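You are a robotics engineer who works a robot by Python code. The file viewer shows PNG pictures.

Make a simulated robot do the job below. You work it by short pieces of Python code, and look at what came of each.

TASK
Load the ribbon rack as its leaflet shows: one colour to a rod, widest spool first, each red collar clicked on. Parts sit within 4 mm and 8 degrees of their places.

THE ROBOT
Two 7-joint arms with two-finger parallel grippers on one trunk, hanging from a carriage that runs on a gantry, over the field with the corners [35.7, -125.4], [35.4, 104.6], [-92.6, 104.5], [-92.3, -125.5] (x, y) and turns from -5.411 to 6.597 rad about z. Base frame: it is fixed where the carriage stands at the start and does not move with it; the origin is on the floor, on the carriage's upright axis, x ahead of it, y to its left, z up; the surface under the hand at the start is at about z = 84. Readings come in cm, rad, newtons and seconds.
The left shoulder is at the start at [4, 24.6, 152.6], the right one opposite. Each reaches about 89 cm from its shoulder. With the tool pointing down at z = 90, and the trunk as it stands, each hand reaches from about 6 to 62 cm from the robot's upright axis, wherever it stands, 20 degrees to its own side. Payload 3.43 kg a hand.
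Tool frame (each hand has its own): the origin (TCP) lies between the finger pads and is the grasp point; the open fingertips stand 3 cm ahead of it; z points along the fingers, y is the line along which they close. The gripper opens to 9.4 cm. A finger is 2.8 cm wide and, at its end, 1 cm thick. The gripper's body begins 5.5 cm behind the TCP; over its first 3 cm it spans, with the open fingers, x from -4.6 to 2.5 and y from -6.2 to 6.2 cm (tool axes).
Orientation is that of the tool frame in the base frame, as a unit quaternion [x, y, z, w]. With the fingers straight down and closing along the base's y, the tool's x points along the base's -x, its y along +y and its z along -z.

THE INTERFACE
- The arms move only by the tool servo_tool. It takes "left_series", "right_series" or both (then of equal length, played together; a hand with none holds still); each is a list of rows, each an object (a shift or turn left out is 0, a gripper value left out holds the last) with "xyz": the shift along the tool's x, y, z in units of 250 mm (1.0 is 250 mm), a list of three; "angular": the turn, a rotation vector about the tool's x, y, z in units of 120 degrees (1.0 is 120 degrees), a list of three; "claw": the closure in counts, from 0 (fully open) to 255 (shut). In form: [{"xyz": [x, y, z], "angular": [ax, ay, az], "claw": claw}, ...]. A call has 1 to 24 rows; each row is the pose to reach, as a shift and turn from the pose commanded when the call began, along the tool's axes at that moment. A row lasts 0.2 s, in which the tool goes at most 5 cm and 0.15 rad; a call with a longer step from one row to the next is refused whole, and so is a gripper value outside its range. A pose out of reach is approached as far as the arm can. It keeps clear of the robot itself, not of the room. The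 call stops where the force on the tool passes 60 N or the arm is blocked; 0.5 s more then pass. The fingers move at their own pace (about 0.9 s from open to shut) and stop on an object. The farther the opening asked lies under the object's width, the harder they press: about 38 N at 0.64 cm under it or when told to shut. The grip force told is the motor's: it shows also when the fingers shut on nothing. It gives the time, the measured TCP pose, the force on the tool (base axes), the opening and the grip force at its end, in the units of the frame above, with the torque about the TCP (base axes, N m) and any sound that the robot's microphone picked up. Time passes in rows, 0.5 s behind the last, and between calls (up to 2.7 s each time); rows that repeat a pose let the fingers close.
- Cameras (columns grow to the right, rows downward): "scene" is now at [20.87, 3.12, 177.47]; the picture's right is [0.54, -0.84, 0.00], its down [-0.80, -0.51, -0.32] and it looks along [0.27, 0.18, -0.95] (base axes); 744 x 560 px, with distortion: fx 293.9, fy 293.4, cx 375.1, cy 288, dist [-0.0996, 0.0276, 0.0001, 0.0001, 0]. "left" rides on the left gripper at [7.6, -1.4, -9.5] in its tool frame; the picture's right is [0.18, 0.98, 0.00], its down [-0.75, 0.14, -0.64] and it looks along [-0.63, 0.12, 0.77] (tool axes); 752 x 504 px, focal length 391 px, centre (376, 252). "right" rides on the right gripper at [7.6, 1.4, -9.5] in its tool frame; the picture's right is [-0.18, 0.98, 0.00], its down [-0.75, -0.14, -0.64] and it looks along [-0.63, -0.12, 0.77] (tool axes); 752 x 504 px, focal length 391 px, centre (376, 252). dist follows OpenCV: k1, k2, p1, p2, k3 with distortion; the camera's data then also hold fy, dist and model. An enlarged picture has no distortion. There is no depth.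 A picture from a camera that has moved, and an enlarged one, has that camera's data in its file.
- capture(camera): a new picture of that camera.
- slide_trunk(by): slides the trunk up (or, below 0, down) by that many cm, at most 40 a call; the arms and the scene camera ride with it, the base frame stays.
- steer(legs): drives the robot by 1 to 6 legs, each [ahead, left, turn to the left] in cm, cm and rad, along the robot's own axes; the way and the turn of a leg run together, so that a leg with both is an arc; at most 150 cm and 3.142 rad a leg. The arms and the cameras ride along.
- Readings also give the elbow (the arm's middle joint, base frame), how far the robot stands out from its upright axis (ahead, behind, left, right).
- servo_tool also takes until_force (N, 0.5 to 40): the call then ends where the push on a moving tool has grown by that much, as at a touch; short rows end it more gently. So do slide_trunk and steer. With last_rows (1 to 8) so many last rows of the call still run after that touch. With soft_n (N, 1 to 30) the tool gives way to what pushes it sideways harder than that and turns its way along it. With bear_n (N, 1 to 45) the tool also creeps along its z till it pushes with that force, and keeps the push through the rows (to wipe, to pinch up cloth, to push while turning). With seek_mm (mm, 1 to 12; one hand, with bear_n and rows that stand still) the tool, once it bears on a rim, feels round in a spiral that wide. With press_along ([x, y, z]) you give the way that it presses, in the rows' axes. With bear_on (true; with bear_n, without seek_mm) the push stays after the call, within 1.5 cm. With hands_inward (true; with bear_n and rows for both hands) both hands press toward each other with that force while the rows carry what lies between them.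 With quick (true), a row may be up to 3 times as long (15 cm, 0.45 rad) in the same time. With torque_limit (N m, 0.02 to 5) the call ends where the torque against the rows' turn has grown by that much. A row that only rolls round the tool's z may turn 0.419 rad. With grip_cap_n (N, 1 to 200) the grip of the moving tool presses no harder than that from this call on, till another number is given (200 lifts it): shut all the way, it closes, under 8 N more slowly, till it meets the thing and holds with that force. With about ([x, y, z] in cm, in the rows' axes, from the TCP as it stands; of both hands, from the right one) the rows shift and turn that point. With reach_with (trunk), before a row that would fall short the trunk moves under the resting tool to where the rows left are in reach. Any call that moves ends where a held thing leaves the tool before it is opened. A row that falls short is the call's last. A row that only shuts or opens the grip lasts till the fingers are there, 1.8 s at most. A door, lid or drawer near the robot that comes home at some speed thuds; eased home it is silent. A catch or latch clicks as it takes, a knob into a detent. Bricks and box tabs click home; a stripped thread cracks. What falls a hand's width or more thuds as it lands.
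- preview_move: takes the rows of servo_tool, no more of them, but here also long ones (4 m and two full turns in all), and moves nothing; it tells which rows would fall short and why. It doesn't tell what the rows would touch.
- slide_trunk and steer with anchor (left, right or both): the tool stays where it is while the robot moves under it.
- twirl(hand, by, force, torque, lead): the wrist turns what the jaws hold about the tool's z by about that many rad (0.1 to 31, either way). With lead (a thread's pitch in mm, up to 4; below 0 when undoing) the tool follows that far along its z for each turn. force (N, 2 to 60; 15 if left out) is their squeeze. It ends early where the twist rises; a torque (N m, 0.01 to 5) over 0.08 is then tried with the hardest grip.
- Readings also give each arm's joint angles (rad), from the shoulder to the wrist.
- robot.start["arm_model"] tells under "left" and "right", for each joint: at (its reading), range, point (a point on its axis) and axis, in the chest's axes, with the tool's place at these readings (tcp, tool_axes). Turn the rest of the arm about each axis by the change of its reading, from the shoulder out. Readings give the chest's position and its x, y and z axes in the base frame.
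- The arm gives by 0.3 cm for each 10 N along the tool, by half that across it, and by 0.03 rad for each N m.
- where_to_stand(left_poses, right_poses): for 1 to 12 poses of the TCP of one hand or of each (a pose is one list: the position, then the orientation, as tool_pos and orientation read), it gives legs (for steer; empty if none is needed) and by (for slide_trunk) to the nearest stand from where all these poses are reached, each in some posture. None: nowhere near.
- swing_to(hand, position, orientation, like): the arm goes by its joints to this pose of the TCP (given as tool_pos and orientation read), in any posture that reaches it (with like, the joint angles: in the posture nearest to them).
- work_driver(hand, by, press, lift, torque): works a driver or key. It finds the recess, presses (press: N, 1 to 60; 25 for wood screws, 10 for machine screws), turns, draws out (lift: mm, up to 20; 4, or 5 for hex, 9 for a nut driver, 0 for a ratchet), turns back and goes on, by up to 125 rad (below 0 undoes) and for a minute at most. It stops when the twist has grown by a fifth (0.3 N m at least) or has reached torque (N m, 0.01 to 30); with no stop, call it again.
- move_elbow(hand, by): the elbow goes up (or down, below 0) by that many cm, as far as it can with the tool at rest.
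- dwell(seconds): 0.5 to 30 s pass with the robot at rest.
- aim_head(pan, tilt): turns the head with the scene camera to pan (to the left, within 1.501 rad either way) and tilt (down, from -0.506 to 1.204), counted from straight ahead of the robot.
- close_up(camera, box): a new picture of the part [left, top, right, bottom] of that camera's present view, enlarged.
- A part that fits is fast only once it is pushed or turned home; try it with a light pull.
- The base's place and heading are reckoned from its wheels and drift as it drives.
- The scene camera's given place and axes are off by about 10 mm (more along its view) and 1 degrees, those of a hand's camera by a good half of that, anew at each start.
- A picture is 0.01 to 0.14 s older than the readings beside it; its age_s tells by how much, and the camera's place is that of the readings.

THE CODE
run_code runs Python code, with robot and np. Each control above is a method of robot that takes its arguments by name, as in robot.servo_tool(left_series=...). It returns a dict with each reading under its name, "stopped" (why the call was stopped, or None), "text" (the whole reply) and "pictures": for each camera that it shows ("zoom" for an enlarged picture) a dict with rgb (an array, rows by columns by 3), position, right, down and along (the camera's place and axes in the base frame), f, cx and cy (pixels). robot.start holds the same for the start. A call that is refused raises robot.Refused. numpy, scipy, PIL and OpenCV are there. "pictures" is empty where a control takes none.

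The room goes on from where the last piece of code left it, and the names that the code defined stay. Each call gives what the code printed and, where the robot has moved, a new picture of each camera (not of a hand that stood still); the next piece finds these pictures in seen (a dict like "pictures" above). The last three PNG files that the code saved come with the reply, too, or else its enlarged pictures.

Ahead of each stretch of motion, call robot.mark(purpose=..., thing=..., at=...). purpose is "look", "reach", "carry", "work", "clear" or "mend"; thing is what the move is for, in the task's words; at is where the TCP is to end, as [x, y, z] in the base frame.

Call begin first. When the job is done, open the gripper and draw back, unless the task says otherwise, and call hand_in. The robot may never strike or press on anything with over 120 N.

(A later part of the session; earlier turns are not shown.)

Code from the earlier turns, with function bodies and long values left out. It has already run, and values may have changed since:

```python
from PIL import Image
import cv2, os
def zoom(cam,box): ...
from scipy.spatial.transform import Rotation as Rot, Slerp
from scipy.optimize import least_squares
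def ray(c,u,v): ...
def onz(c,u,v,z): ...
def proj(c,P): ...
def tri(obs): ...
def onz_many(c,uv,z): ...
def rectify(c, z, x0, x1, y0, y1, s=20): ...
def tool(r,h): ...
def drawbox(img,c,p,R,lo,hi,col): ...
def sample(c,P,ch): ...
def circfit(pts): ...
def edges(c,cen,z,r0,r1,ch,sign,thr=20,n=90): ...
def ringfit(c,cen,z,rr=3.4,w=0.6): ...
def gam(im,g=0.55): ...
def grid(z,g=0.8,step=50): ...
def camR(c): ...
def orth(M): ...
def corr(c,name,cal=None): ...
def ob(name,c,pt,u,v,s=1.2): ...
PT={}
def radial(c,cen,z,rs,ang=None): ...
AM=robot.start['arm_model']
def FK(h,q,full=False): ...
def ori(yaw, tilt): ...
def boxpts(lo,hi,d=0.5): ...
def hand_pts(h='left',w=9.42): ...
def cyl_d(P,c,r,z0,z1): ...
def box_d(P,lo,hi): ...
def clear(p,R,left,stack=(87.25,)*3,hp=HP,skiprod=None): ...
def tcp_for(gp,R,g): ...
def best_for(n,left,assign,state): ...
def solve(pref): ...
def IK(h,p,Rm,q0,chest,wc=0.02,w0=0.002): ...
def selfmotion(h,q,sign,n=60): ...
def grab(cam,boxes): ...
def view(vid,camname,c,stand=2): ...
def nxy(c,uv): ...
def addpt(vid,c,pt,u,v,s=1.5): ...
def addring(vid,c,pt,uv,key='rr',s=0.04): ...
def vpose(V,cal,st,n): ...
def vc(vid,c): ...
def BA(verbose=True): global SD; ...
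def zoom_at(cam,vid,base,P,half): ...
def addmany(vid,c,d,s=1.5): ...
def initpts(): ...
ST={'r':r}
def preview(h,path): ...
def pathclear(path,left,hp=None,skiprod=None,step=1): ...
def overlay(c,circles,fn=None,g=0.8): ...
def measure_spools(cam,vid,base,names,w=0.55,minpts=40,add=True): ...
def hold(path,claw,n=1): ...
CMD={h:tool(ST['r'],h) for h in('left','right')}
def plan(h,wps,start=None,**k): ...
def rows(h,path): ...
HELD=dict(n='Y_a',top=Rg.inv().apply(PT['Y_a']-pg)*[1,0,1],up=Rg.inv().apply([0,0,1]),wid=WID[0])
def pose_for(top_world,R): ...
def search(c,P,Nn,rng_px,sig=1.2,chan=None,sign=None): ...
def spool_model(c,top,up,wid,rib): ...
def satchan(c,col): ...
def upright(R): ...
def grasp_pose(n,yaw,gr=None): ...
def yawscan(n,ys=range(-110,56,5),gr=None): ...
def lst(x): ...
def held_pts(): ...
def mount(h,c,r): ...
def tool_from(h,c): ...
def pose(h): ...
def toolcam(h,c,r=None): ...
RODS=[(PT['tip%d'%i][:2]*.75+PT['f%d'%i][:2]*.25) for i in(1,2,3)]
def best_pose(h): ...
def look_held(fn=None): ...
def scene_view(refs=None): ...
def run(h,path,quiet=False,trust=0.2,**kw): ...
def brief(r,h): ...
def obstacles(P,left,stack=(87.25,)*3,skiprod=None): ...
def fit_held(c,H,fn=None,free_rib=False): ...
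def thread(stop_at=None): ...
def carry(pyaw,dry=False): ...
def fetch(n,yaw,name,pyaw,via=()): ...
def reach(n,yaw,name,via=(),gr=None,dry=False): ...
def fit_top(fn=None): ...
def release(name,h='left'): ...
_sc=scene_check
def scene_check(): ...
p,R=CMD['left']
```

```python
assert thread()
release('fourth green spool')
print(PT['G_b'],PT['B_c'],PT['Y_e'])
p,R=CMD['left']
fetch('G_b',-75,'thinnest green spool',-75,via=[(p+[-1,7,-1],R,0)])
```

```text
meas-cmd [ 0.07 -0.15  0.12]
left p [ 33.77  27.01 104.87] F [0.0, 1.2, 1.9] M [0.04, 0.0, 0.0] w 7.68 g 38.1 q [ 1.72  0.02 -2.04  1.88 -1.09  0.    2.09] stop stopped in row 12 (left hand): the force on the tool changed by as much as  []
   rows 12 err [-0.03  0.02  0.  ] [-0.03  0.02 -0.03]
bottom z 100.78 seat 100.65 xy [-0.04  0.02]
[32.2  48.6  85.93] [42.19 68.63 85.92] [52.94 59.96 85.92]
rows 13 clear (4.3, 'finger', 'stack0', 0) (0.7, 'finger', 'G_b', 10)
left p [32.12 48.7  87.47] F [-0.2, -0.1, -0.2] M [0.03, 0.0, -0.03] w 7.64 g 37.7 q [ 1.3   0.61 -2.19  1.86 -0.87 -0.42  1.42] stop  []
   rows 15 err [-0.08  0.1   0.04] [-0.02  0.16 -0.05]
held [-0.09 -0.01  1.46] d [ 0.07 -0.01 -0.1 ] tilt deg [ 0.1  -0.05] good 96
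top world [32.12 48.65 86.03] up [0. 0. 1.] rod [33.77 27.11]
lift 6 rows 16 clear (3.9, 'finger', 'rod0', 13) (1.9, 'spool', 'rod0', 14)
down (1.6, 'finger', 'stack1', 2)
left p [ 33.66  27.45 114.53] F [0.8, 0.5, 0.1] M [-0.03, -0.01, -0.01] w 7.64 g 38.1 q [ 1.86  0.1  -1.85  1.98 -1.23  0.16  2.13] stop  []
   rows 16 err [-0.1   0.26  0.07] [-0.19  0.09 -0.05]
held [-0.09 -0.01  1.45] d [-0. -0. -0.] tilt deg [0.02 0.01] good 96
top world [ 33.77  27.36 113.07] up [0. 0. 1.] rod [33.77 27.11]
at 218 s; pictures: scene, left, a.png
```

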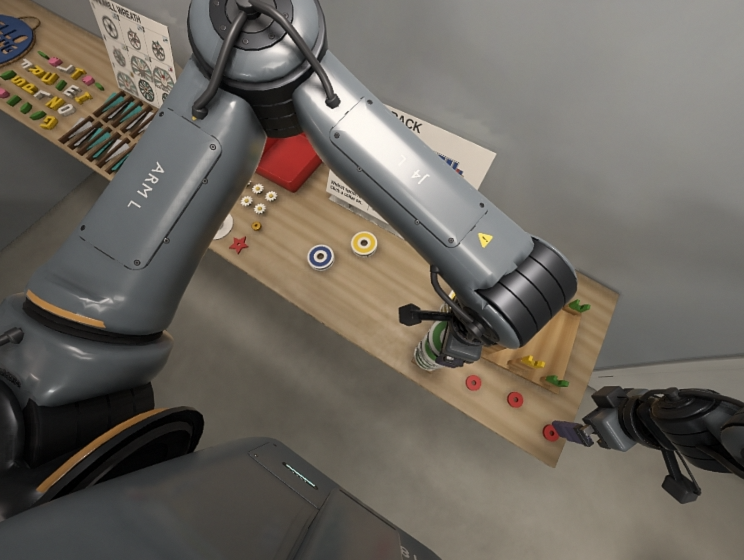

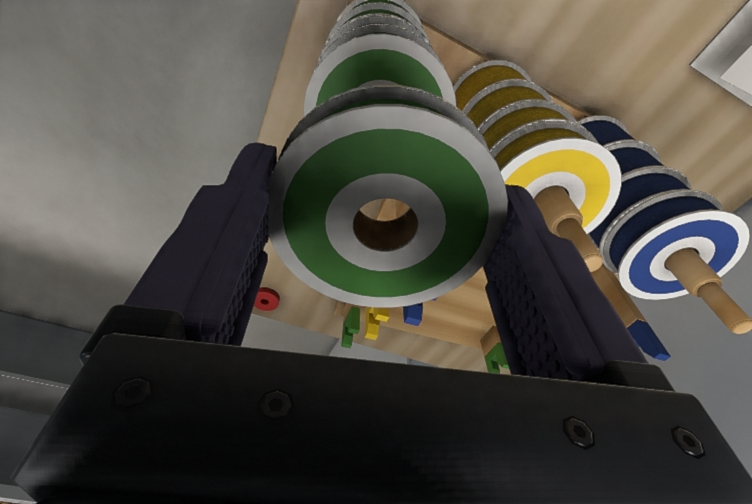

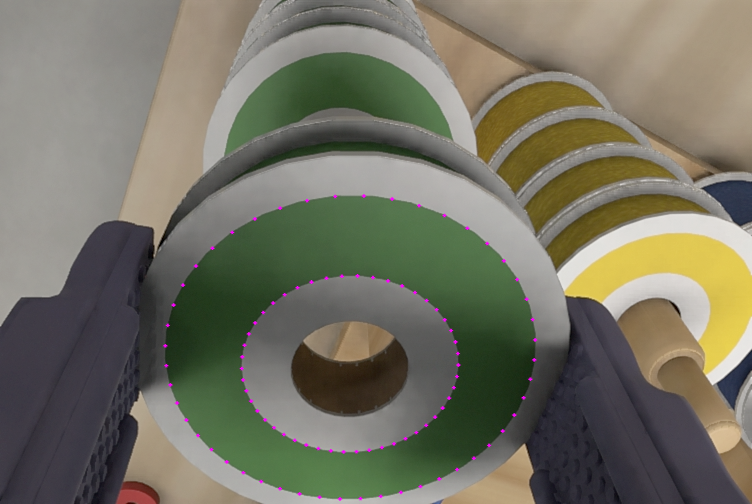

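```python
assert thread()
release('thinnest green spool')
VL=[]
def keep_left(tag,boxes):
    b=robot.capture(camera='left')['pictures']['left'];view(tag,'left',b);VL.append((tag,b,[zoom('left',x) for x in boxes]))
keep_left('leftA',[[280,0,500,150],[480,100,752,300]])
yawscan('Y_e',range(-80,1,10))
p,R=CMD['left']
fetch('Y_e',-45,'thinnest yellow spool',-65,via=[(p+[1,7,-1],R,0)])
```

```text
meas-cmd [0.02 0.21 0.05]
left p [ 33.83  27.   106.72] F [0.3, -0.6, 1.0] M [0.04, 0.0, 0.05] w 7.64 g 37.7 q [ 1.72  0.05 -1.98  1.89 -1.15  0.02  2.08] stop stopped in row 9 (left hand): the force on the tool changed by as much as w []
   rows 9 err [ 0.07 -0.2   0.  ] [-0.19  0.11 -0.01]
bottom z 103.39 seat 103.25 xy [-0.01 -0.13]
Y_e -80:1.3f -70:1.3f -60:1.5f -50:2.0f -40:2.5f -30:3.3f -20:4.1b -10:4.8b 0:5.7b
rows 17 clear (2.2, 'finger', 'leaf', 15) (0.7, 'finger', 'Y_e', 14)
left p [52.91 60.04 87.31] F [0.3, -0.5, 0.6] M [0.0, -0.02, 0.03] w 7.76 g 38.1 q [ 1.34  0.5  -2.18  1.08 -0.84  0.13  1.47] stop  []
   rows 19 err [-0.03  0.08 -0.11] [ 0.09  0.21 -0.03]
held [ 0.08 -0.01  1.53] d [ 0.06 -0.01  0.02] tilt deg [ 0.06 -0.11] good 96
top world [52.95 60.07 85.9 ] up [-0.  0.  1.] rod [45.2 27.1]
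lift 6 rows 18 clear (2.8, 'finger', 'leaf', 0) (1.9, 'spool', 'rod1', 16)
down (1.8, 'finger', 'stack0', 2)
left p [ 45.24  27.   114.58] F [0.4, -0.5, -0.3] M [0.01, -0.06, -0.02] w 7.76 g 37.8 q [ 1.83  0.05 -1.92  1.56 -1.26  0.26  1.94] stop  []
   rows 18 err [-0.01 -0.02  0.05] [ 0.28 -0.05  0.16]
held [ 0.08 -0.02  1.53] d [-0. -0. -0.] tilt deg [-0.01  0.02] good 96
top world [ 45.28  27.19 112.99] up [-0.   -0.01  1.  ] rod [45.2 27.1]
at 233 s; pictures: scene, left, a.png
```

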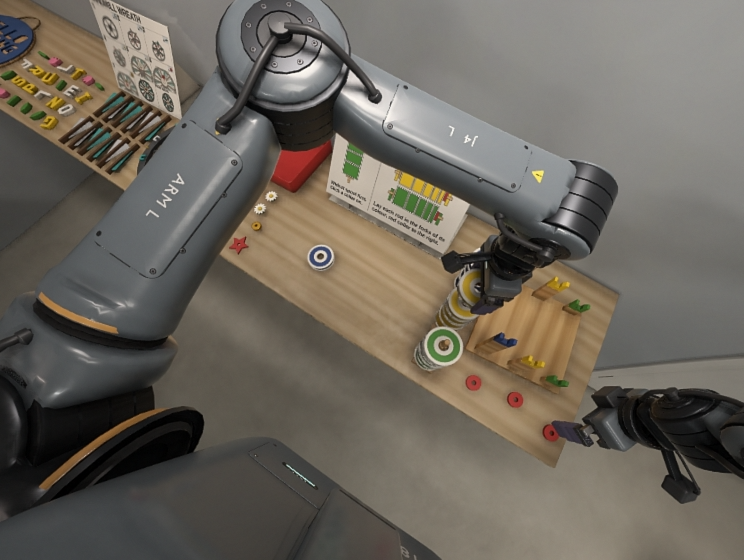

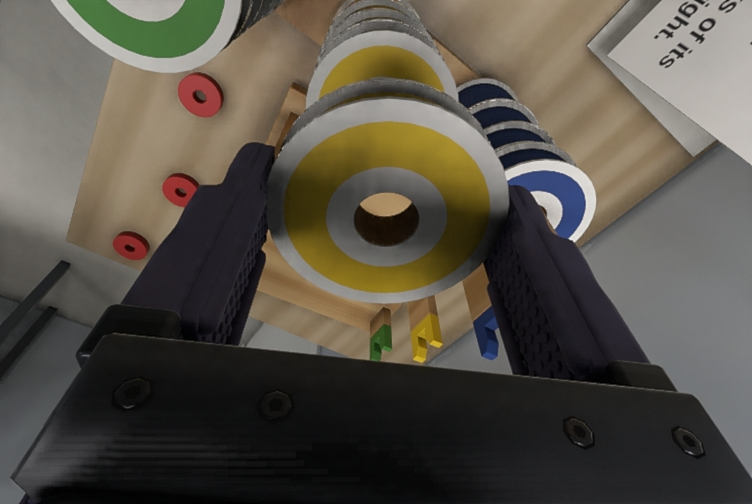

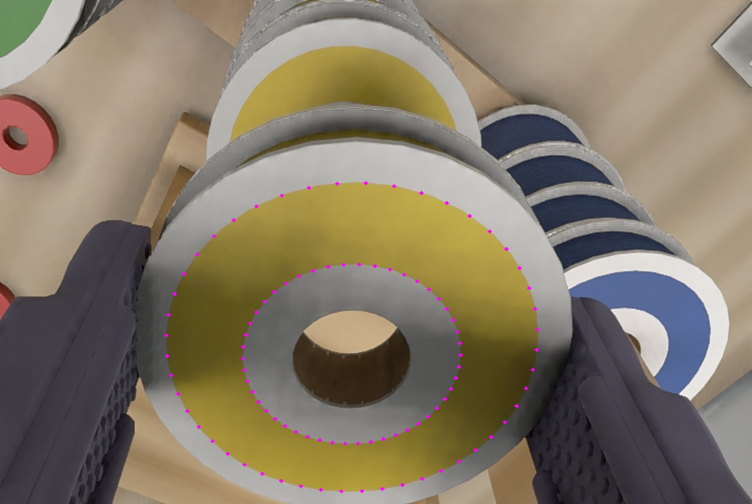

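```python
assert thread()
release('thinnest yellow spool')
keep_left('leftB',[[280,150,500,350]])
p,R=CMD['left']
fetch('B_c',-60,'thinnest blue spool',-60,via=[(p+[-1,7,-1],R,0)])
```

```text
meas-cmd [ 0.08  0.09 -0.02]
left p [ 45.13  26.95 106.71] F [-0.6, -0.2, 1.3] M [-0.01, 0.03, 0.01] w 7.76 g 38.0 q [ 1.69  0.02 -2.    1.49 -1.17  0.16  1.92] stop stopped in row 9 (left hand): the force on the tool changed by as much as w []
   rows 9 err [-0.12 -0.08  0.  ] [ 0.3  -0.06  0.08]
bottom z 103.31 seat 103.25 xy [-0.05 -0.15]
rows 17 clear (2.6, 'finger', 'stack0', 0) (0.7, 'finger', 'B_c', 14)
left p [42.27 68.44 87.33] F [0.6, 1.0, -0.7] M [0.03, -0.01, -0.01] w 7.85 g 37.7 q [ 1.33  0.9  -2.15  1.48 -0.8  -0.08  1.11] stop  []
   rows 19 err [ 0.08 -0.19 -0.09] [ 0.11  0.2  -0.16]
held [ 0.12 -0.02  1.43] d [ 0.04 -0.02 -0.07] tilt deg [ 0.07 -0.04] good 90
top world [42.17 68.66 85.99] up [0. 0. 1.] rod [56.69 27.08]
lift 6 rows 20 clear (3.9, 'finger', 'rod2', 16) (1.9, 'spool', 'rod2', 18)
down (2.1, 'finger', 'stack1', 2)
left p [ 56.89  27.02 114.4 ] F [-0.2, 0.3, -0.2] M [-0.02, -0.02, 0.01] w 7.85 g 38.1 q [ 1.77 -0.14 -2.05  0.94 -1.27  0.46  1.62] stop  []
   rows 20 err [ 0.13  0.03 -0.02] [ 0.03 -0.03 -0.16]
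held [ 0.12 -0.02  1.43] d [0. 0. 0.] tilt deg [-0.01  0.02] good 95
top world [ 56.72  27.16 113.02] up [0. 0. 1.] rod [56.69 27.08]
at 248 s; pictures: scene, left, a.png
```

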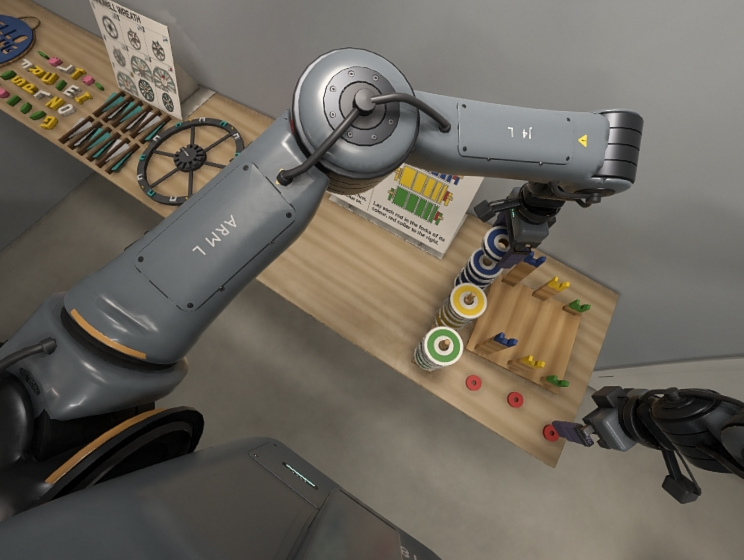

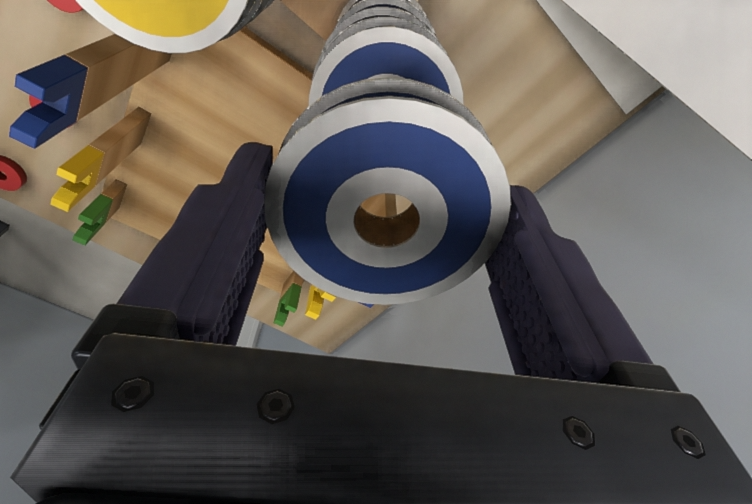

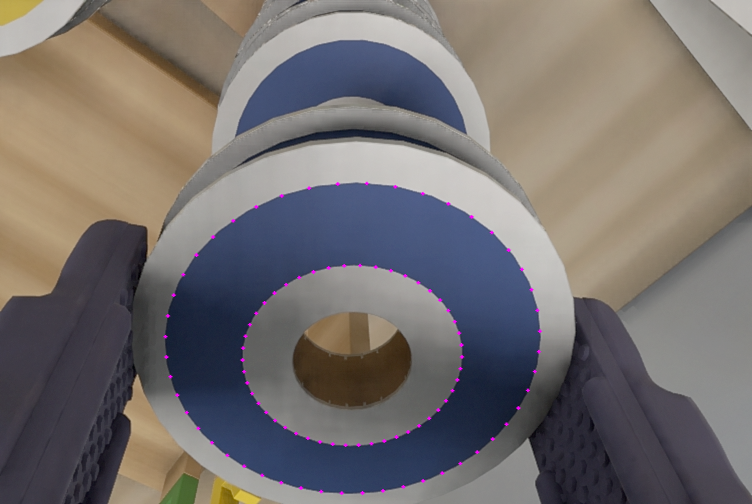

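```python
assert thread()
release('thinnest blue spool')
keep_left('leftC',[[280,150,500,350]])
chest=np.array(ST['r']['chest position'])
FK_N={c:(PT[c+'n_t+']+PT[c+'n_t-'])/2 for c in 'gyb'};FK_F={c:(PT[c+'f_t+']+PT[c+'f_t-'])/2 for c in 'gyb'}
for c in 'gyb': d=FK_F[c]-FK_N[c];print(c,FK_N[c],FK_F[c],np.linalg.norm(d).round(2),np.degrees(np.arctan2(d[1],d[0])).round(2))
RY=5.0
def ori2(yaw,tilt,up): return ori(yaw,tilt)*Rot.from_euler('z',180 if up else 0,degrees=True)
def tryseq(h,seq,chest,q):
    lo,hi=np.array(AM[h]['range']).T;o=[]
    for nm,p,R in seq:
        q,e=IK(h,p,R.as_matrix(),q,np.array(chest,float));m=np.minimum(q-lo,hi-q)
        o.append('%s%s(%.2f j%d)'%(nm,' FAIL' if e>.01 else '',m.min(),m.argmin()+1))
    return ' '.join(o),q
qr=np.array(ST['r']['right_joint angles'])
for yaw in(60,80):
    seq=[]
    for i,cn in enumerate(('c1','c2','c3')): seq+=[(cn,PT[cn]+[0,0,2.3],ori(yaw,0)),('r%d'%i,np.r_[RODS[i],114],ori(yaw,0)),('s',np.r_[RODS[i],109],ori(yaw,0))]
    print(yaw,tryseq('right',seq,chest,qr)[0])
for ch in(chest,chest+[6,0,0],chest+[6,-8,0],chest+[0,0,-8],chest+[4,-5,-8]):
  for up in(0,1):
    for a,psi in((80,20),(70,20),(90,20)):
        seq=[]
        for i,c in enumerate('gyb'):
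            m=(FK_N[c]+FK_F[c])/2-[0,0,1.9]
            seq+=[('G%d'%i,np.r_[RODS[i],96.8],ori2(psi,a,up)),('L',np.r_[RODS[i],106],ori2(psi,a,up)),('M',np.r_[m[0]-8,m[1],115],ori2(10,a-45,up)),('P'+c,m,ori2(RY,a-90,up))]
        q0=np.array([.6,.8,-1.3,1.8,0,0,1.5-3.14*up])
        print(ch,up,a,psi,tryseq('right',seq,ch,q0)[0])
```

```text
meas-cmd [0.01 0.07 0.02]
left p [ 56.72  26.89 106.66] F [0.4, -0.1, -0.2] M [-0.01, -0.01, -0.01] w 7.85 g 38.1 q [ 1.64 -0.18 -2.13  0.87 -1.16  0.41  1.64] stop stopped in row 9 (left hand): the force on the tool changed by as much as w []
   rows 9 err [-0.04 -0.1   0.  ] [ 0.09 -0.19 -0.02]
bottom z 103.34 seat 103.25 xy [-0.08 -0.14]
g [44.41 -3.41 92.81] [66.3  -1.5  92.81] 21.98 4.99
y [43.6   6.01 98.14] [65.55  7.93 98.14] 22.03 4.98
b [ 42.76  15.52 103.66] [ 64.69  17.4  103.67] 22.0 4.9
60 c1(0.43 j5) r0(0.38 j5) s(0.37 j5) c2(0.44 j5) r1(0.36 j5) s(0.36 j5) c3(0.52 j5) r2(0.31 j5) s(0.31 j5)
80 c1(0.40 j5) r0(0.39 j5) s(0.39 j5) c2(0.45 j5) r1(0.37 j5) s(0.37 j5) c3(0.52 j5) r2(0.32 j5) s(0.32 j5)
[ -0.95  29.52 141.42] 0 80 20 G0(0.66 j4) L(0.36 j4) M(0.17 j6) Pg(0.31 j6) G1(0.73 j2) L(0.55 j4) M(0.23 j4) Py(0.11 j6) G2(0.64 j2) L(0.79 j2) M(0.25 j4) Pb FAIL(0.01 j6)
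[ -0.95  29.52 141.42] 0 70 20 G0(0.57 j4) L(0.29 j4) M(0.02 j6) Pg(0.28 j6) G1(0.58 j2) L(0.48 j4) M(0.04 j6) Py(0.03 j6) G2(0.64 j2) L(0.77 j4) M(0.06 j6) Pb FAIL(0.01 j6)
[ -0.95  29.52 141.42] 0 90 20 G0(0.71 j5) L(0.46 j4) M(0.26 j4) Pg(0.27 j5) G1(0.72 j2) L(0.64 j4) M(0.19 j4) Py(0.23 j6) G2(0.61 j2) L(0.75 j2) M(0.20 j4) Pb(0.09 j6)
[ -0.95  29.52 141.42] 1 80 20 G0(0.12 j7) L FAIL(0.01 j5) M FAIL(0.01 j7) Pg(0.31 j5) G1(0.37 j7) L(0.24 j7) M FAIL(0.01 j7) Py(0.08 j6) G2(0.51 j7) L(0.64 j7) M(0.20 j7) Pb FAIL(0.01 j6)
[ -0.95  29.52 141.42] 1 70 20 G0(0.10 j7) L FAIL(0.01 j5) M FAIL(0.01 j2) Pg(0.33 j4) G1(0.25 j7) L(0.31 j7) M FAIL(0.01 j7) Py(0.01 j6) G2(0.41 j7) L(0.72 j7) M(0.07 j7) Pb FAIL(0.01 j6)
[ -0.95  29.52 141.42] 1 90 20 G0(0.16 j7) L(0.01 j7) M FAIL(0.01 j2) Pg(0.34 j5) G1(0.37 j7) L(0.22 j7) M FAIL(0.01 j7) Py(0.20 j6) G2(0.55 j7) L(0.57 j7) M(0.19 j4) Pb(0.08 j6)
[  5.05  29.52 141.42] 0 80 20 G0(0.62 j4) L(0.31 j4) M(0.12 j4) Pg(0.19 j6) G1(0.73 j4) L(0.44 j4) M(0.05 j4) Py(0.03 j6) G2(0.73 j2) L(0.67 j4) M(0.07 j4) Pb FAIL(0.01 j6)
[  5.05  29.52 141.42] 0 70 20 G0(0.51 j4) L(0.23 j4) M FAIL(0.01 j6) Pg(0.10 j6) G1(0.63 j4) L(0.37 j4) M(0.01 j6) Py FAIL(0.01 j6) G2(0.65 j2) L(0.60 j4) M(0.02 j6) Pb FAIL(0.01 j6)
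[  5.05  29.52 141.42] 0 90 20 G0(0.66 j5) L(0.41 j4) M(0.07 j4) Pg(0.32 j5) G1(0.65 j5) L(0.53 j4) M(0.01 j4) Py(0.16 j6) G2(0.67 j2) L(0.76 j4) M(0.03 j4) Pb(0.02 j6)
[  5.05  29.52 141.42] 1 80 20 G0(0.02 j7) L FAIL(0.01 j7) M FAIL(0.01 j7) Pg(0.16 j6) G1(0.22 j7) L(0.04 j7) M FAIL(0.01 j7) Py(0.01 j6) G2(0.35 j7) L(0.44 j7) M(0.07 j4) Pb FAIL(0.01 j6)
[  5.05  29.52 141.42] 1 70 20 G0(0.01 j7) L FAIL(0.01 j5) M FAIL(0.01 j7) Pg(0.05 j6) G1(0.23 j7) L(0.03 j7) M FAIL(0.01 j7) Py FAIL(0.01 j6) G2(0.47 j7) L(0.60 j7) M(0.03 j6) Pb FAIL(0.01 j6)
[  5.05  29.52 141.42] 1 90 20 G0(0.09 j7) L FAIL(0.01 j7) M FAIL(0.01 j7) Pg(0.31 j6) G1(0.25 j7) L(0.07 j7) M FAIL(0.01 j7) Py(0.13 j6) G2(0.46 j7) L(0.38 j7) M(0.02 j4) Pb(0.02 j6)
[  5.05  21.52 141.42] 0 80 20 G0(0.62 j2) L(0.46 j4) M(0.07 j4) Pg(0.18 j6) G1(0.59 j2) L(0.58 j4) M(0.08 j4) Py(0.04 j6) G2(0.56 j2) L(0.62 j2) M(0.18 j4) Pb FAIL(0.01 j6)
[  5.05  21.52 141.42] 0 70 20 G0(0.61 j5) L(0.39 j4) M(0.01 j6) Pg(0.08 j6) G1(0.61 j2) L(0.52 j4) M(0.03 j6) Py FAIL(0.01 j6) G2(0.60 j2) L(0.66 j2) M(0.01 j6) Pb FAIL(0.01 j6)
[  5.05  21.52 141.42] 0 90 20 G0(0.60 j2) L(0.55 j4) M(0.03 j4) Pg(0.32 j6) G1(0.55 j2) L(0.61 j2) M(0.04 j4) Py(0.17 j6) G2(0.51 j2) L(0.59 j2) M FAIL(0.01 j2) Pb(0.04 j6)
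[  5.05  21.52 141.42] 1 80 20 G0(0.01 j7) L FAIL(0.01 j5) M FAIL(0.01 j7) Pg(0.15 j6) G1(0.18 j7) L(0.01 j7) M(0.07 j4) Py(0.02 j6) G2(0.50 j7) L(0.44 j7) M(0.18 j4) Pb FAIL(0.01 j6)
[  5.05  21.52 141.42] 1 70 20 G0(0.01 j7) L FAIL(0.01 j5) M FAIL(0.01 j7) Pg(0.04 j6) G1(0.21 j7) L(0.01 j7) M(0.01 j7) Py FAIL(0.01 j6) G2(0.41 j7) L(0.63 j7) M(0.02 j6) Pb FAIL(0.01 j6)
[  5.05  21.52 141.42] 1 90 20 G0(0.03 j7) L FAIL(0.01 j5) M FAIL(0.01 j7) Pg(0.31 j6) G1(0.21 j7) L(0.01 j7) M(0.03 j4) Py(0.15 j6) G2(0.48 j5) L(0.34 j7) M(0.13 j4) Pb(0.05 j6)
[ -0.95  29.52 133.42] 0 80 20 G0(0.40 j4) L(0.14 j4) M FAIL(0.01 j6) Pg(0.07 j6) G1(0.58 j4) L(0.35 j4) M(0.01 j6) Py FAIL(0.01 j6) G2(0.65 j2) L(0.64 j4) M(0.01 j6) Pb FAIL(0.01 j6)
[ -0.95  29.52 133.42] 0 70 20 G0(0.32 j4) L(0.08 j4) M FAIL(0.01 j6) Pg FAIL(0.01 j6) G1(0.51 j4) L(0.31 j4) M FAIL(0.01 j6) Py FAIL(0.01 j6) G2(0.69 j2) L(0.60 j4) M FAIL(0.01 j6) Pb FAIL(0.01 j6)
[ -0.95  29.52 133.42] 0 90 20 G0(0.50 j4) L(0.22 j4) M(0.10 j6) Pg(0.18 j6) G1(0.67 j4) L(0.42 j4) M(0.11 j4) Py(0.03 j6) G2(0.73 j2) L(0.71 j4) M(0.12 j4) Pb FAIL(0.01 j6)
[ -0.95  29.52 133.42] 1 80 20 G0(0.01 j7) L FAIL(0.01 j7) M FAIL(0.01 j7) Pg(0.02 j6) G1(0.22 j7) L(0.11 j7) M FAIL(0.01 j7) Py FAIL(0.01 j6) G2(0.46 j7) L(0.64 j7) M(0.02 j6) Pb FAIL(0.01 j6)
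[ -0.95  29.52 133.42] 1 70 20 G0 FAIL(0.01 j7) L FAIL(0.01 j7) M FAIL(0.01 j7) Pg FAIL(0.01 j6) G1(0.19 j7) L(0.22 j7) M FAIL(0.01 j7) Py FAIL(0.01 j6) G2(0.31 j7) L(0.60 j4) M FAIL(0.01 j6) Pb FAIL(0.01 j6)
[ -0.95  29.52 133.42] 1 90 20 G0(0.01 j7) L FAIL(0.01 j7) M FAIL(0.01 j7) Pg(0.13 j6) G1(0.21 j7) L(0.09 j7) M FAIL(0.01 j7) Py(0.01 j6) G2(0.40 j7) L(0.49 j7) M(0.11 j4) Pb FAIL(0.01 j6)
[  3.05  24.52 133.42] 0 80 20 G0(0.45 j4) L(0.19 j4) M FAIL(0.01 j6) Pg FAIL(0.01 j6) G1(0.59 j4) L(0.36 j4) M FAIL(0.01 j6) Py FAIL(0.01 j6) G2(0.65 j2) L(0.62 j4) M FAIL(0.01 j6) Pb FAIL(0.01 j6)
[  3.05  24.52 133.42] 0 70 20 G0(0.37 j4) L(0.14 j4) M FAIL(0.01 j6) Pg FAIL(0.01 j6) G1(0.52 j4) L(0.32 j4) M FAIL(0.01 j6) Py FAIL(0.01 j6) G2(0.65 j2) L(0.57 j4) M FAIL(0.01 j6) Pb FAIL(0.01 j6)
[  3.05  24.52 133.42] 0 90 20 G0(0.55 j4) L(0.27 j4) M(0.02 j4) Pg(0.12 j6) G1(0.67 j2) L(0.43 j4) M(0.01 j4) Py FAIL(0.01 j6) G2(0.63 j2) L(0.68 j4) M(0.06 j4) Pb FAIL(0.01 j6)
[  3.05  24.52 133.42] 1 80 20 G0 FAIL(0.01 j7) L FAIL(0.01 j7) M FAIL(0.01 j7) Pg FAIL(0.01 j6) G1(0.06 j7) L FAIL(0.01 j7) M FAIL(0.01 j7) Py FAIL(0.01 j6) G2(0.38 j7) L(0.46 j7) M FAIL(0.01 j6) Pb FAIL(0.01 j6)
[  3.05  24.52 133.42] 1 70 20 G0 FAIL(0.01 j7) L FAIL(0.01 j7) M FAIL(0.01 j7) Pg FAIL(0.01 j6) G1(0.08 j7) L FAIL(0.01 j5) M FAIL(0.01 j6) Py FAIL(0.01 j6) G2(0.44 j7) L(0.57 j4) M FAIL(0.01 j6) Pb FAIL(0.01 j6)
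[  3.05  24.52 133.42] 1 90 20 G0 FAIL(0.01 j5) L FAIL(0.01 j7) M FAIL(0.01 j7) Pg(0.08 j6) G1(0.09 j7) L(0.01 j7) M FAIL(0.01 j4) Py FAIL(0.01 j6) G2(0.36 j7) L(0.33 j7) M(0.06 j4) Pb FAIL(0.01 j6)
at 254 s; pictures: scene, left, 387_zoom.png
```

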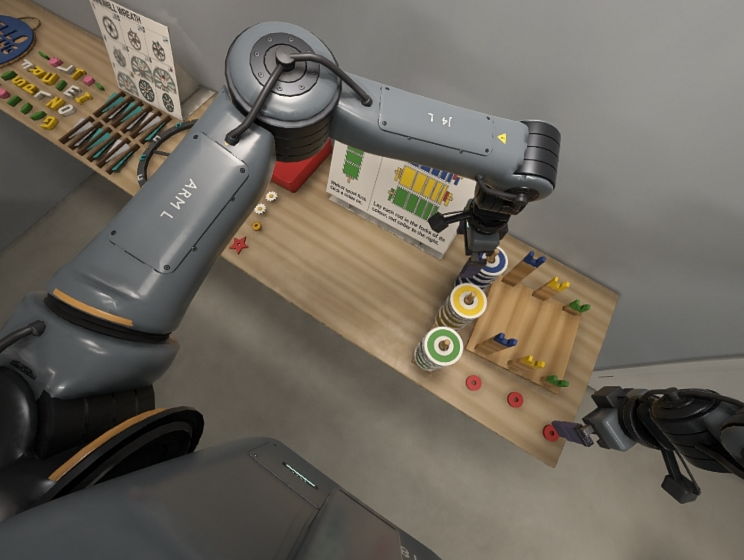

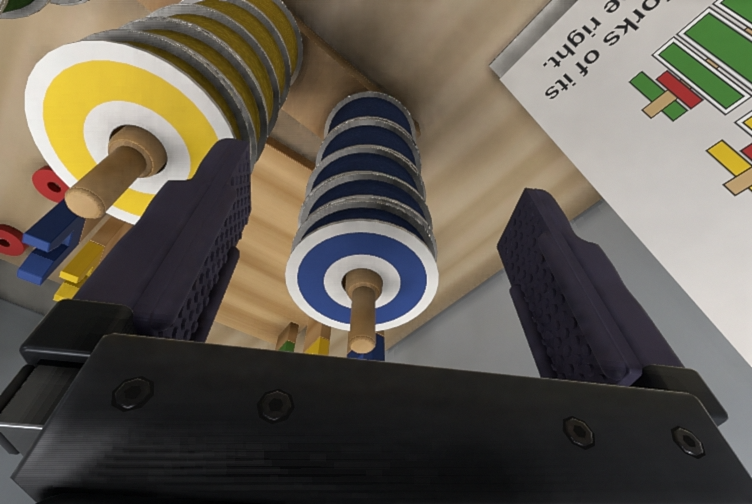

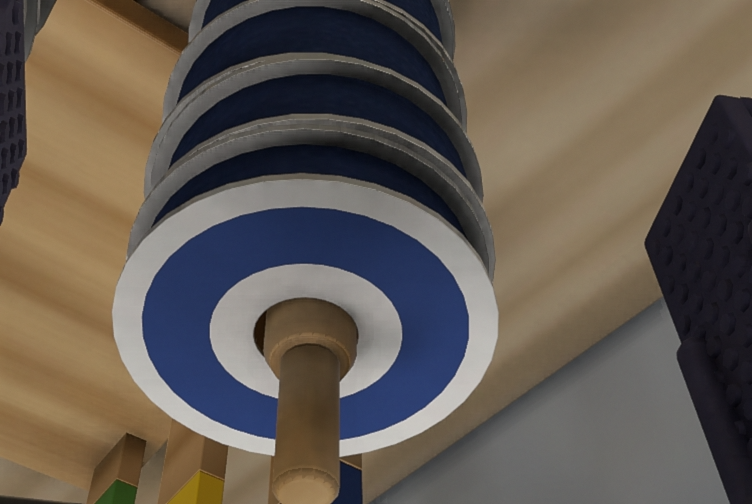

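```python
p,R=CMD['left'];park=np.array([46.5,60,111]);Rk=ori(-90,45)
pa=plan('left',[(p+[-2,7,1],R,0),(park,Rk,0)],v=20,w=.65);print(len(pa),pathclear(pa,[]));preview('left',pa)
robot.mark(purpose='clear',thing='loaded rods',at=lst(park))
r=run('left',pa)
zc=[zoom('scene',[455,362,575,452]),zoom('right',[340,45,510,195])]
zk=zoom('left',[240,150,520,340])
Image.fromarray(np.hstack([zc[0]['rgb'][:504],zc[1]['rgb']])).save('a.png');Image.fromarray(gam(zk['rgb'],.8)).save('b.png')
```

```text
13 (2.6, 'finger', 'stack1', 0)
every row is in reach
left p [ 46.71  59.77 110.93] F [0.4, -0.9, 0.1] M [-0.02, 0.0, 0.03] w 9.38 g 0.1 q [ 1.7   1.16 -2.08  1.66 -0.74  0.69  0.66] stop  []
   rows 13 err [ 0.21 -0.23 -0.07] [-0.    0.14  0.12]
at 257 s; pictures: scene, left, a.png, b.png
```

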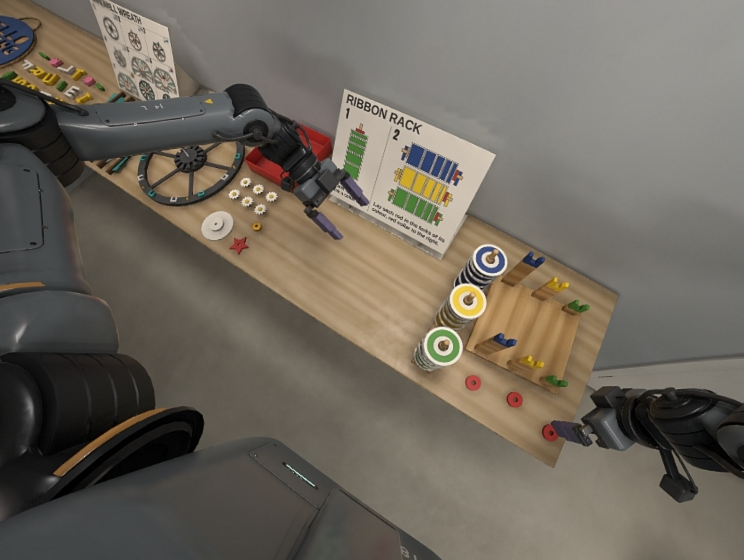

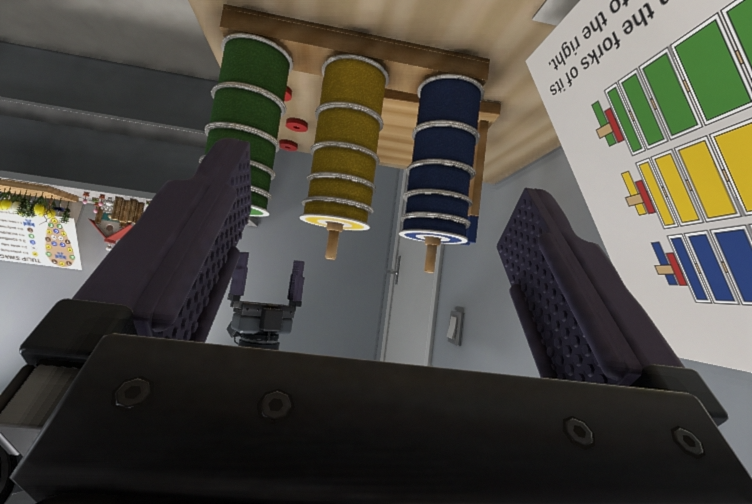

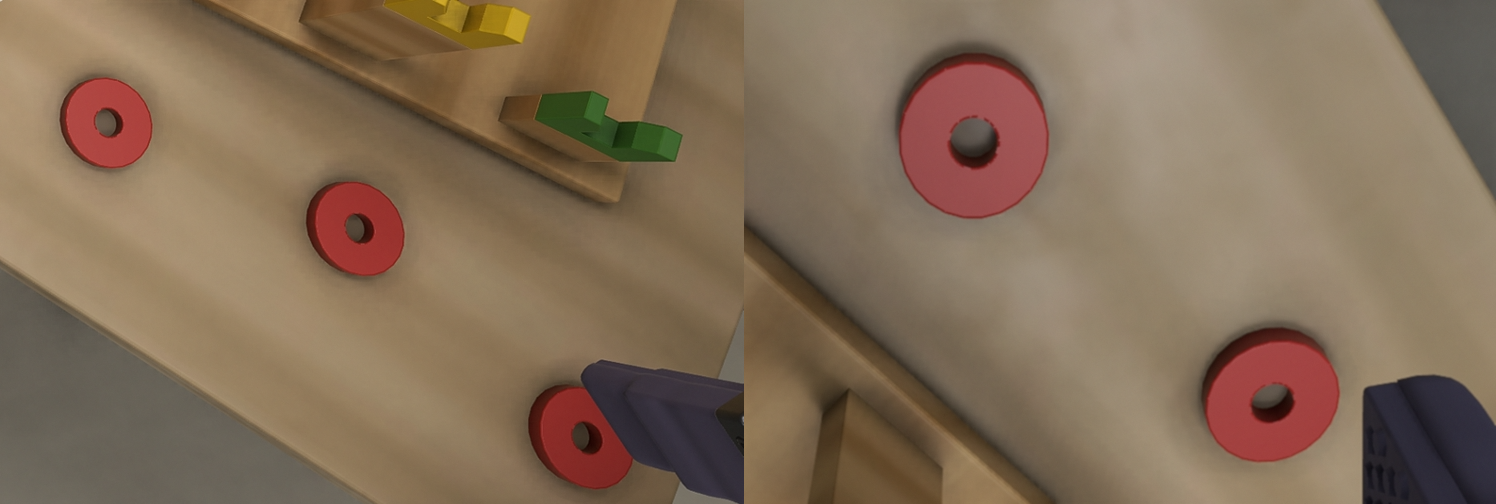

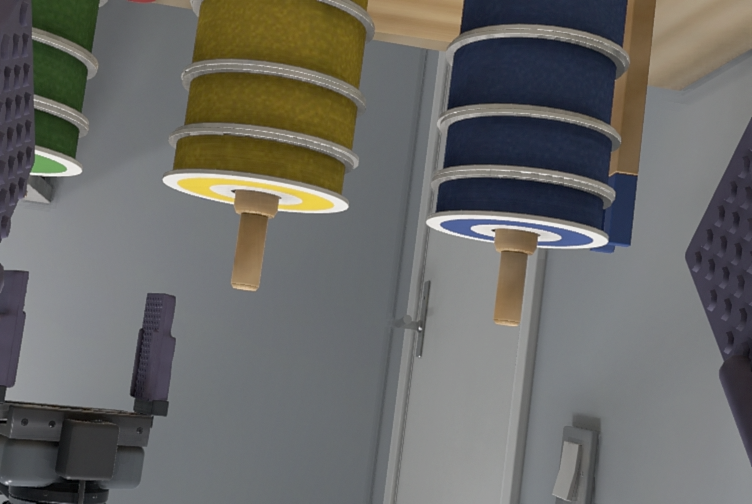

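```python
def redchan(c):
    im=c['rgb'].astype(float)+8;return 255*(im[...,0]-im[...,1])/im.sum(2)
def collar_sil(c,top,up,rc,t,rh=None,n=40):
    up=up/np.linalg.norm(up);d=c['position']-top;e1=d-up*(d@up);D=np.linalg.norm(e1);e1/=D;e2=np.cross(up,e1);P=[];N=[]
    for a in np.linspace(0,2*np.pi,n,endpoint=False):
        if abs(abs(np.cos(a)))<.3: continue
        rv=np.cos(a)*e1+np.sin(a)*e2;q=top+rc*rv-(up*t if np.cos(a)>0 else 0)
        nn=np.cross(np.cross(up,rv),q-c['position']);nn/=np.linalg.norm(nn);P.append(q);N.append(nn*np.sign(nn@rv))
    return np.array(P),np.array(N)
vid,bs=scene_view();bl=robot.capture(camera='left')['pictures']['left'];view('leftP','left',bl);br=robot.capture(camera='right')['pictures']['right'];view('rightP','right',br)
CV=[]
for cn in('c1','c2','c3'):
    for cam,v,b in(('scene',vid,bs),('right','rightP',br),('left','leftP',bl)):
        if cam=='left' and cn!='c2': continue
        z=zoom_at(cam,v,b,PT[cn],3.5)
        if z is not None: CV.append((cn,cam,vc(v,z)))
def cfit(x):
    return [collar_sil(c,np.r_[x[3+2*int(cn[1])-2:3+2*int(cn[1])],x[0]],np.array([0,0,1.]),x[1],x[2]) for cn,cam,c in CV]
x=np.r_[84.9,2.0,.9,PT['c1'][:2],PT['c2'][:2],PT['c3'][:2],np.zeros(4)]
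for rg in(14,7,4):
    E=[search(c,P,N,rg,chan=redchan(c),sign=-1) for (cn,cam,c),(P,N) in zip(CV,cfit(x))]
    def f(x):
        o=[]
        for (cn,cam,c),(P,N),(q,n,b,ok) in zip(CV,cfit(x),E):
            sh={'scene':[0,0,0],'right':[x[9],x[10],0],'left':[x[11],0,x[12]]}[cam]
            o.append((((proj(c,P+sh)-q)*n).sum(1))[ok&(b>1)])
        return np.r_[np.concatenate(o),x[9:]/.05]
    x=least_squares(f,x,loss='cauchy',f_scale=.7).x
print('top z, radius, thickness',x[:3],'xy',x[3:9],'shifts',x[9:],np.median(np.abs(f(x))))
XC=x.copy()
ims=[]
for (cn,cam,c),(P,N) in zip(CV,cfit(x)):
    if cn=='c2':
        im=c['rgb'].copy()
        for u,v in proj(c,P): cv2.circle(im,(int(u*8),int(v*8)),10,(0,255,255),-1,cv2.LINE_AA,3)
        ims.append(im[:504,130:620])
Image.fromarray(np.hstack(ims)).save('a.png')
zs9=zoom('scene',[420,235,520,375]);c=vc(vid,zs9)
overlay(c,[(PT['tip%d'%i],.5) for i in(1,2,3)],'b.png')
zk=zoom('left',[300,195,470,305]);overlay(vc('leftP',zk),[(PT['tip%d'%i],.6) for i in(2,3)]+[(np.r_[PT['tip%d'%i][:2],106.1],.9) for i in(2,3)]+[(np.r_[PT['tip%d'%i][:2],105.2],4) for i in(2,3)],'c.png');0
```

```text
top z, radius, thickness [84.98  1.98  0.96] xy [ 34.17  13.14  36.13   1.52  33.49 -10.19] shifts [-0.03 -0.02  0.05  0.1 ] 0.16119817745216403
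at 257 s; pictures: a.png, b.png, c.png
```

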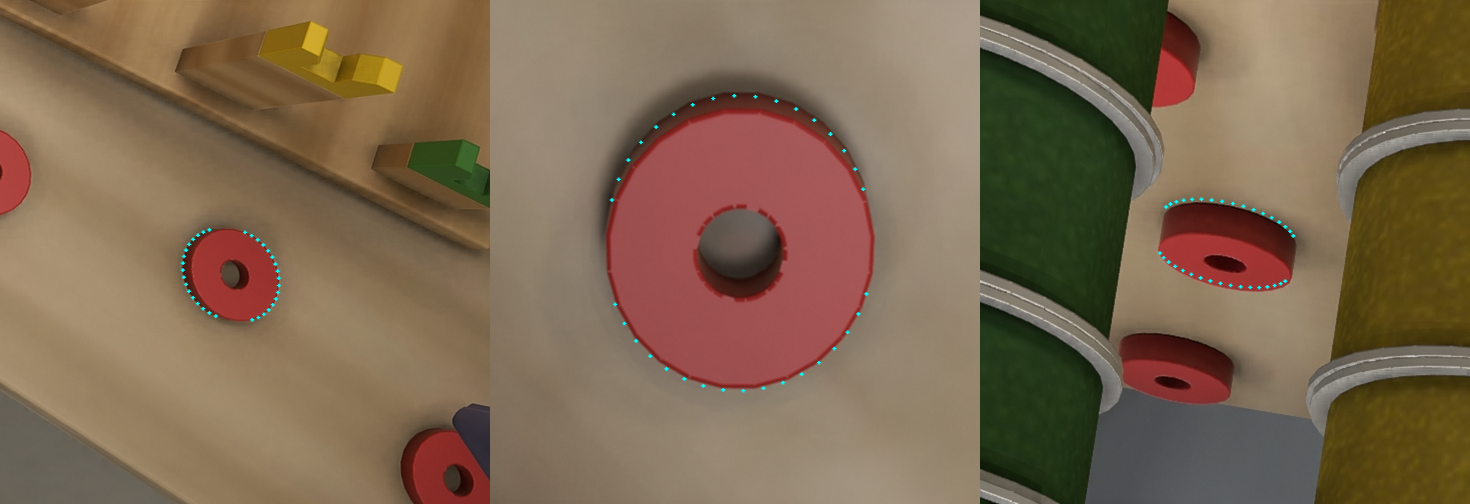

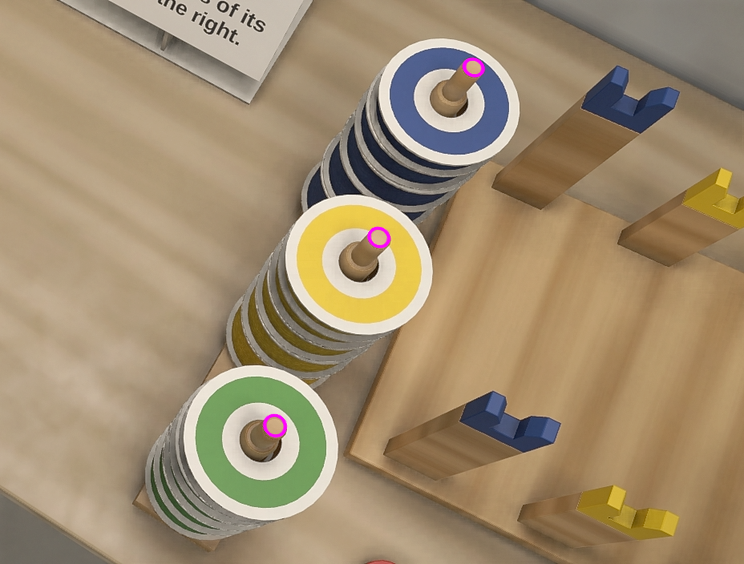

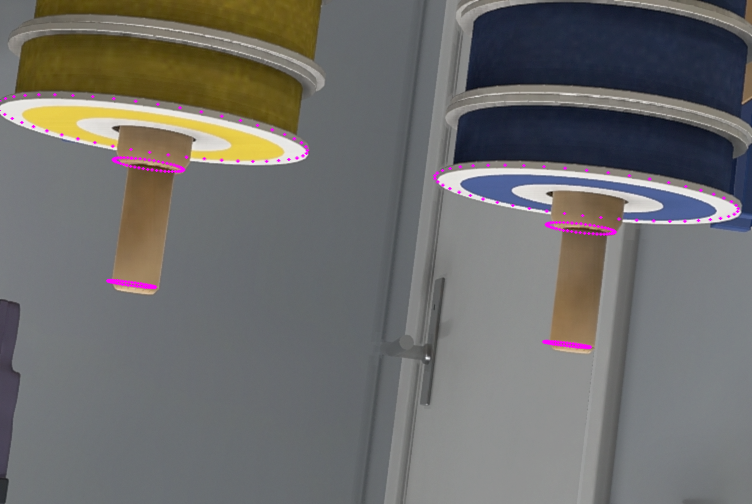

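```python
for i,cn in enumerate(('c1','c2','c3')): PT[cn]=np.r_[XC[3+2*i:5+2*i],85.0]
COL={cn:PT[cn].copy() for cn in('c1','c2','c3')}
_hp=hand_pts
def hand_pts(h='left',w=9.42):
    d=_hp(h,w);d['body']=np.vstack([boxpts([-2.5,-6.2,-8.5],[2.5,6.2,-5.5],.7),boxpts([-4.7,-2,-11],[-2.5,2,-5.5],.7),boxpts([-3,-4.5,-13],[3,4.5,-8.5],1)]);return d
EX=np.array([np.cos(np.radians(4.96)),np.sin(np.radians(4.96)),0]);EY=np.array([-EX[1],EX[0],0]);RK=np.array([EX,EY,[0,0,1]])
LAID={}
_ob=obstacles
def obstacles(P,left,stack=(87.25,)*3,skiprod=None):
    d=_ob(P,left,stack,skiprod);d.pop('fork')
    for c in 'gyb':
        for e,F in(('n',FK_N),('f',FK_F)): d['fork_'+c+e]=box_d((P-F[c])@RK.T,[-.65,-1.95,-30],[.65,1.95,0]).min()
    d['rackbase']=box_d((P-(FK_N['y']+FK_F['y'])/2*[1,1,0])@RK.T,[-13,-13.8,80],[13,13.8,86]).min()
    d['table']=(box_d(P,[26,-15,70],[82,200,84.0])).min()+1
    for c,m in LAID.items():
        Q=(P-m)@RK.T;d['laid_'+c]=cyl_d(Q[:,[1,2,0]],np.zeros(2),4,-10,9.5).min()
    return d
STACK=[105.25]*3
HPR=hand_pts('right',6.2);HPRC=hand_pts('right',4.0)
CMD['right']=best_pose('right')
def reach_collar(cn,yaw,via=(),dry=False):
    R=ori(yaw,0);g=COL[cn]+[0,0,2.25]
    pa=plan('right',list(via)+[(g+[0,0,8],R,88),(g+[0,0,2],R,88,12),(g,R,88,5)],v=20,w=.65)
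    c=pathclear(pa,[],hp=HPR);print('rows',len(pa),c)
    pv=robot.preview_move(right_series=rows('right',pa))['text']
    if dry or 'every row is in reach' not in pv: print(pv);return
    assert c[0]>.9
    robot.mark(purpose='reach',thing='red collar',at=lst(g))
    return run('right',hold(hold(pa,88),185))
r=reach_collar('c2',65)
```

```text
rows 12 (1.2, 'finger', 'table', 11)
right p [36.27  1.56 87.31] F [-0.8, 0.6, -1.1] M [-0.01, 0.04, 0.0] w 3.82 g 37.4 q [ 1.31  0.79 -2.17  1.74 -0.82 -0.3   1.32] stop  []
   rows 14 err [0.14 0.04 0.06] [-0.03  0.25 -0.07]
at 260 s; pictures: scene, right
```

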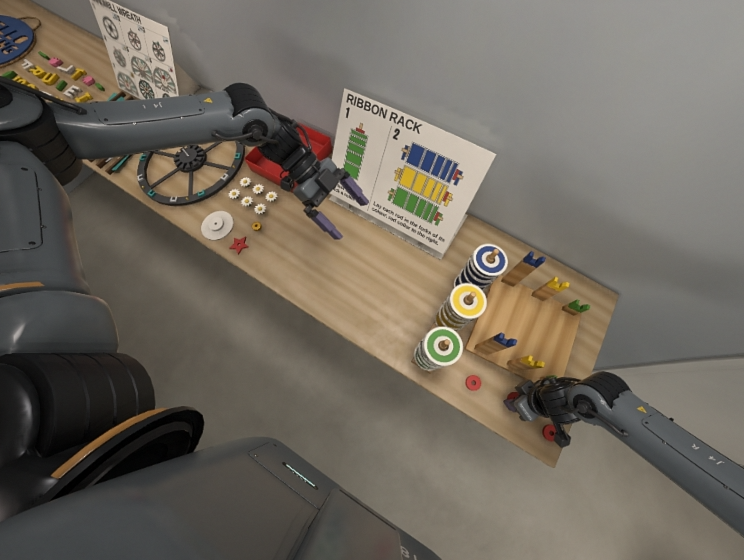

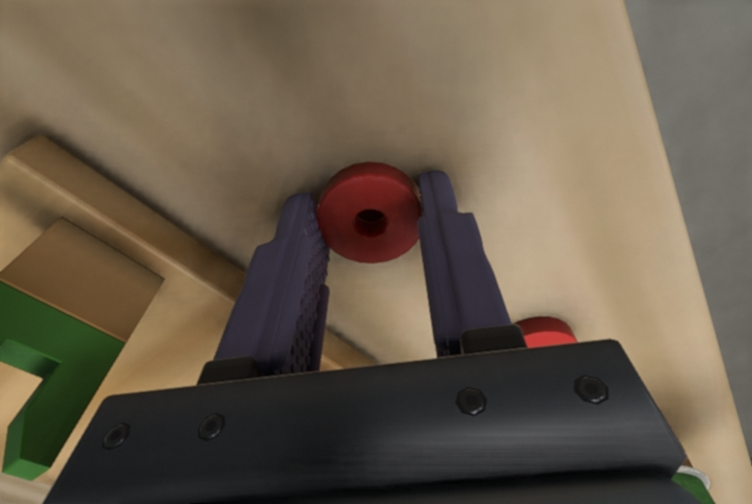

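```python
HC=dict(top=np.array([0,0,2.25]),up=np.array([0,0,-1.]))
def fit_collar(fn=None,free_tilt=False):
    c=toolcam('right',zoom('right',[290,130,450,290]));ch=redchan(c);gray=c['rgb'].astype(float)[...,0];top0=HC['top'].copy()
    un=lambda x:(top0+x[:3],Rot.from_rotvec([x[3],x[4],0]).apply([0,0,-1.]))
    th=np.linspace(0,2*np.pi,24,endpoint=False)
    def model(x):
        top,up=un(x);P,N=collar_sil(c,top,up,1.985,.98,n=60);e1=np.cross(up,[0,1,0]);e1/=np.linalg.norm(e1);e2=np.cross(up,e1);rv=np.outer(np.cos(th),e1)+np.outer(np.sin(th),e2)
        return P,N,top+(0.66+x[5])*rv,rv
    x=np.zeros(6)
    for rg in(25,10,4):
        P,N,Ph,Nh=model(x);q,n,b,ok=search(c,P,N,rg,sig=2,chan=ch,sign=-1);ok&=b>.7
        qh,nh,bh,okh=search(c,Ph,Nh,rg,sig=2,chan=gray,sign=1);okh&=bh>.3
        def f(x):
            P,N,Ph,Nh=model(x)
            return np.r_[((proj(c,P)-q)*n).sum(1)[ok],((proj(c,Ph)-qh)*nh).sum(1)[okh],x[3:5]/(.05 if free_tilt else .005),x[5]/.03]
        x=least_squares(f,x,loss='cauchy',f_scale=1).x
    top,up=un(x);P,N,Ph,Nh=model(x);res=f(x)[:-3]
    if fn:
        im=gam(c['rgb'],.6).copy()
        for u,v in proj(c,np.vstack([P,Ph])): cv2.circle(im,(int(u*8),int(v*8)),10,(0,255,255),-1,cv2.LINE_AA,3)
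        Image.fromarray(im).save(fn)
    print('collar',top,'tilt',np.degrees(x[3:5]),'hole r %.3f'%(.66+x[5]),'good',(np.abs(res)<1.2).sum(),'of',len(P)+len(Ph))
    HC.update(top=top,up=up)
fit_collar('a.png')
TIPZ=109.35
def cpose(top_world,R): return np.array(top_world)-R.apply(HC['top'])
def carry_collar(ri,yaw,vias):
    pg,Rg=CMD['right'];R=ori(yaw,0);ov=cpose(np.r_[PT['tip%d'%(ri+1)][:2],TIPZ+4.3+1],R)
    pa=plan('right',[(pg+[0,0,1.5],Rg,None,6)]+[(np.array(v,float),Slerp([0,1],Rot.concatenate([Rg,R]))((i+1)/(len(vias)+.5)),None) for i,v in enumerate(vias)]+[(ov,R,None,15)],v=21,w=.68)
    c=pathclear(pa[2:],[],hp=HPRC);print('rows',len(pa),c)
    pv=robot.preview_move(right_series=rows('right',pa[:22]+[(ov-[0,0,4],R,185),(ov-[0,0,8],R,185)]))['text']
    if 'every row is in reach' not in pv: print(pv);return
    assert c[0]>1.5
    robot.mark(purpose='carry',thing='red collar',at=lst(cpose(np.r_[PT['tip%d'%(ri+1)][:2],107.15],R)))
    return run('right',pa)
r=carry_collar(2,60,[[36,2,101],[43,10,115]])
fit_collar('b.png',True)
```

```text
collar [ 0.08 -0.01  2.28] tilt [ 0.05 -0.09] hole r 0.627 good 58 of 74
rows 19 (2.4, 'body', 'fork_yn', 0)
right p [ 56.78  27.05 116.87] F [-0.8, -0.8, -0.9] M [0.02, 0.02, 0.02] w 3.82 g 38.0 q [ 1.85  0.01 -2.05  1.13 -1.25  0.45  1.65] stop  []
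   rows 19 err [ 0.05 -0.11 -0.06] [-0.04 -0.16  0.  ]
collar [ 0.07 -0.01  2.28] tilt [0.3  0.78] hole r 0.595 good 55 of 74
at 264 s; pictures: scene, right, a.png, b.png
```

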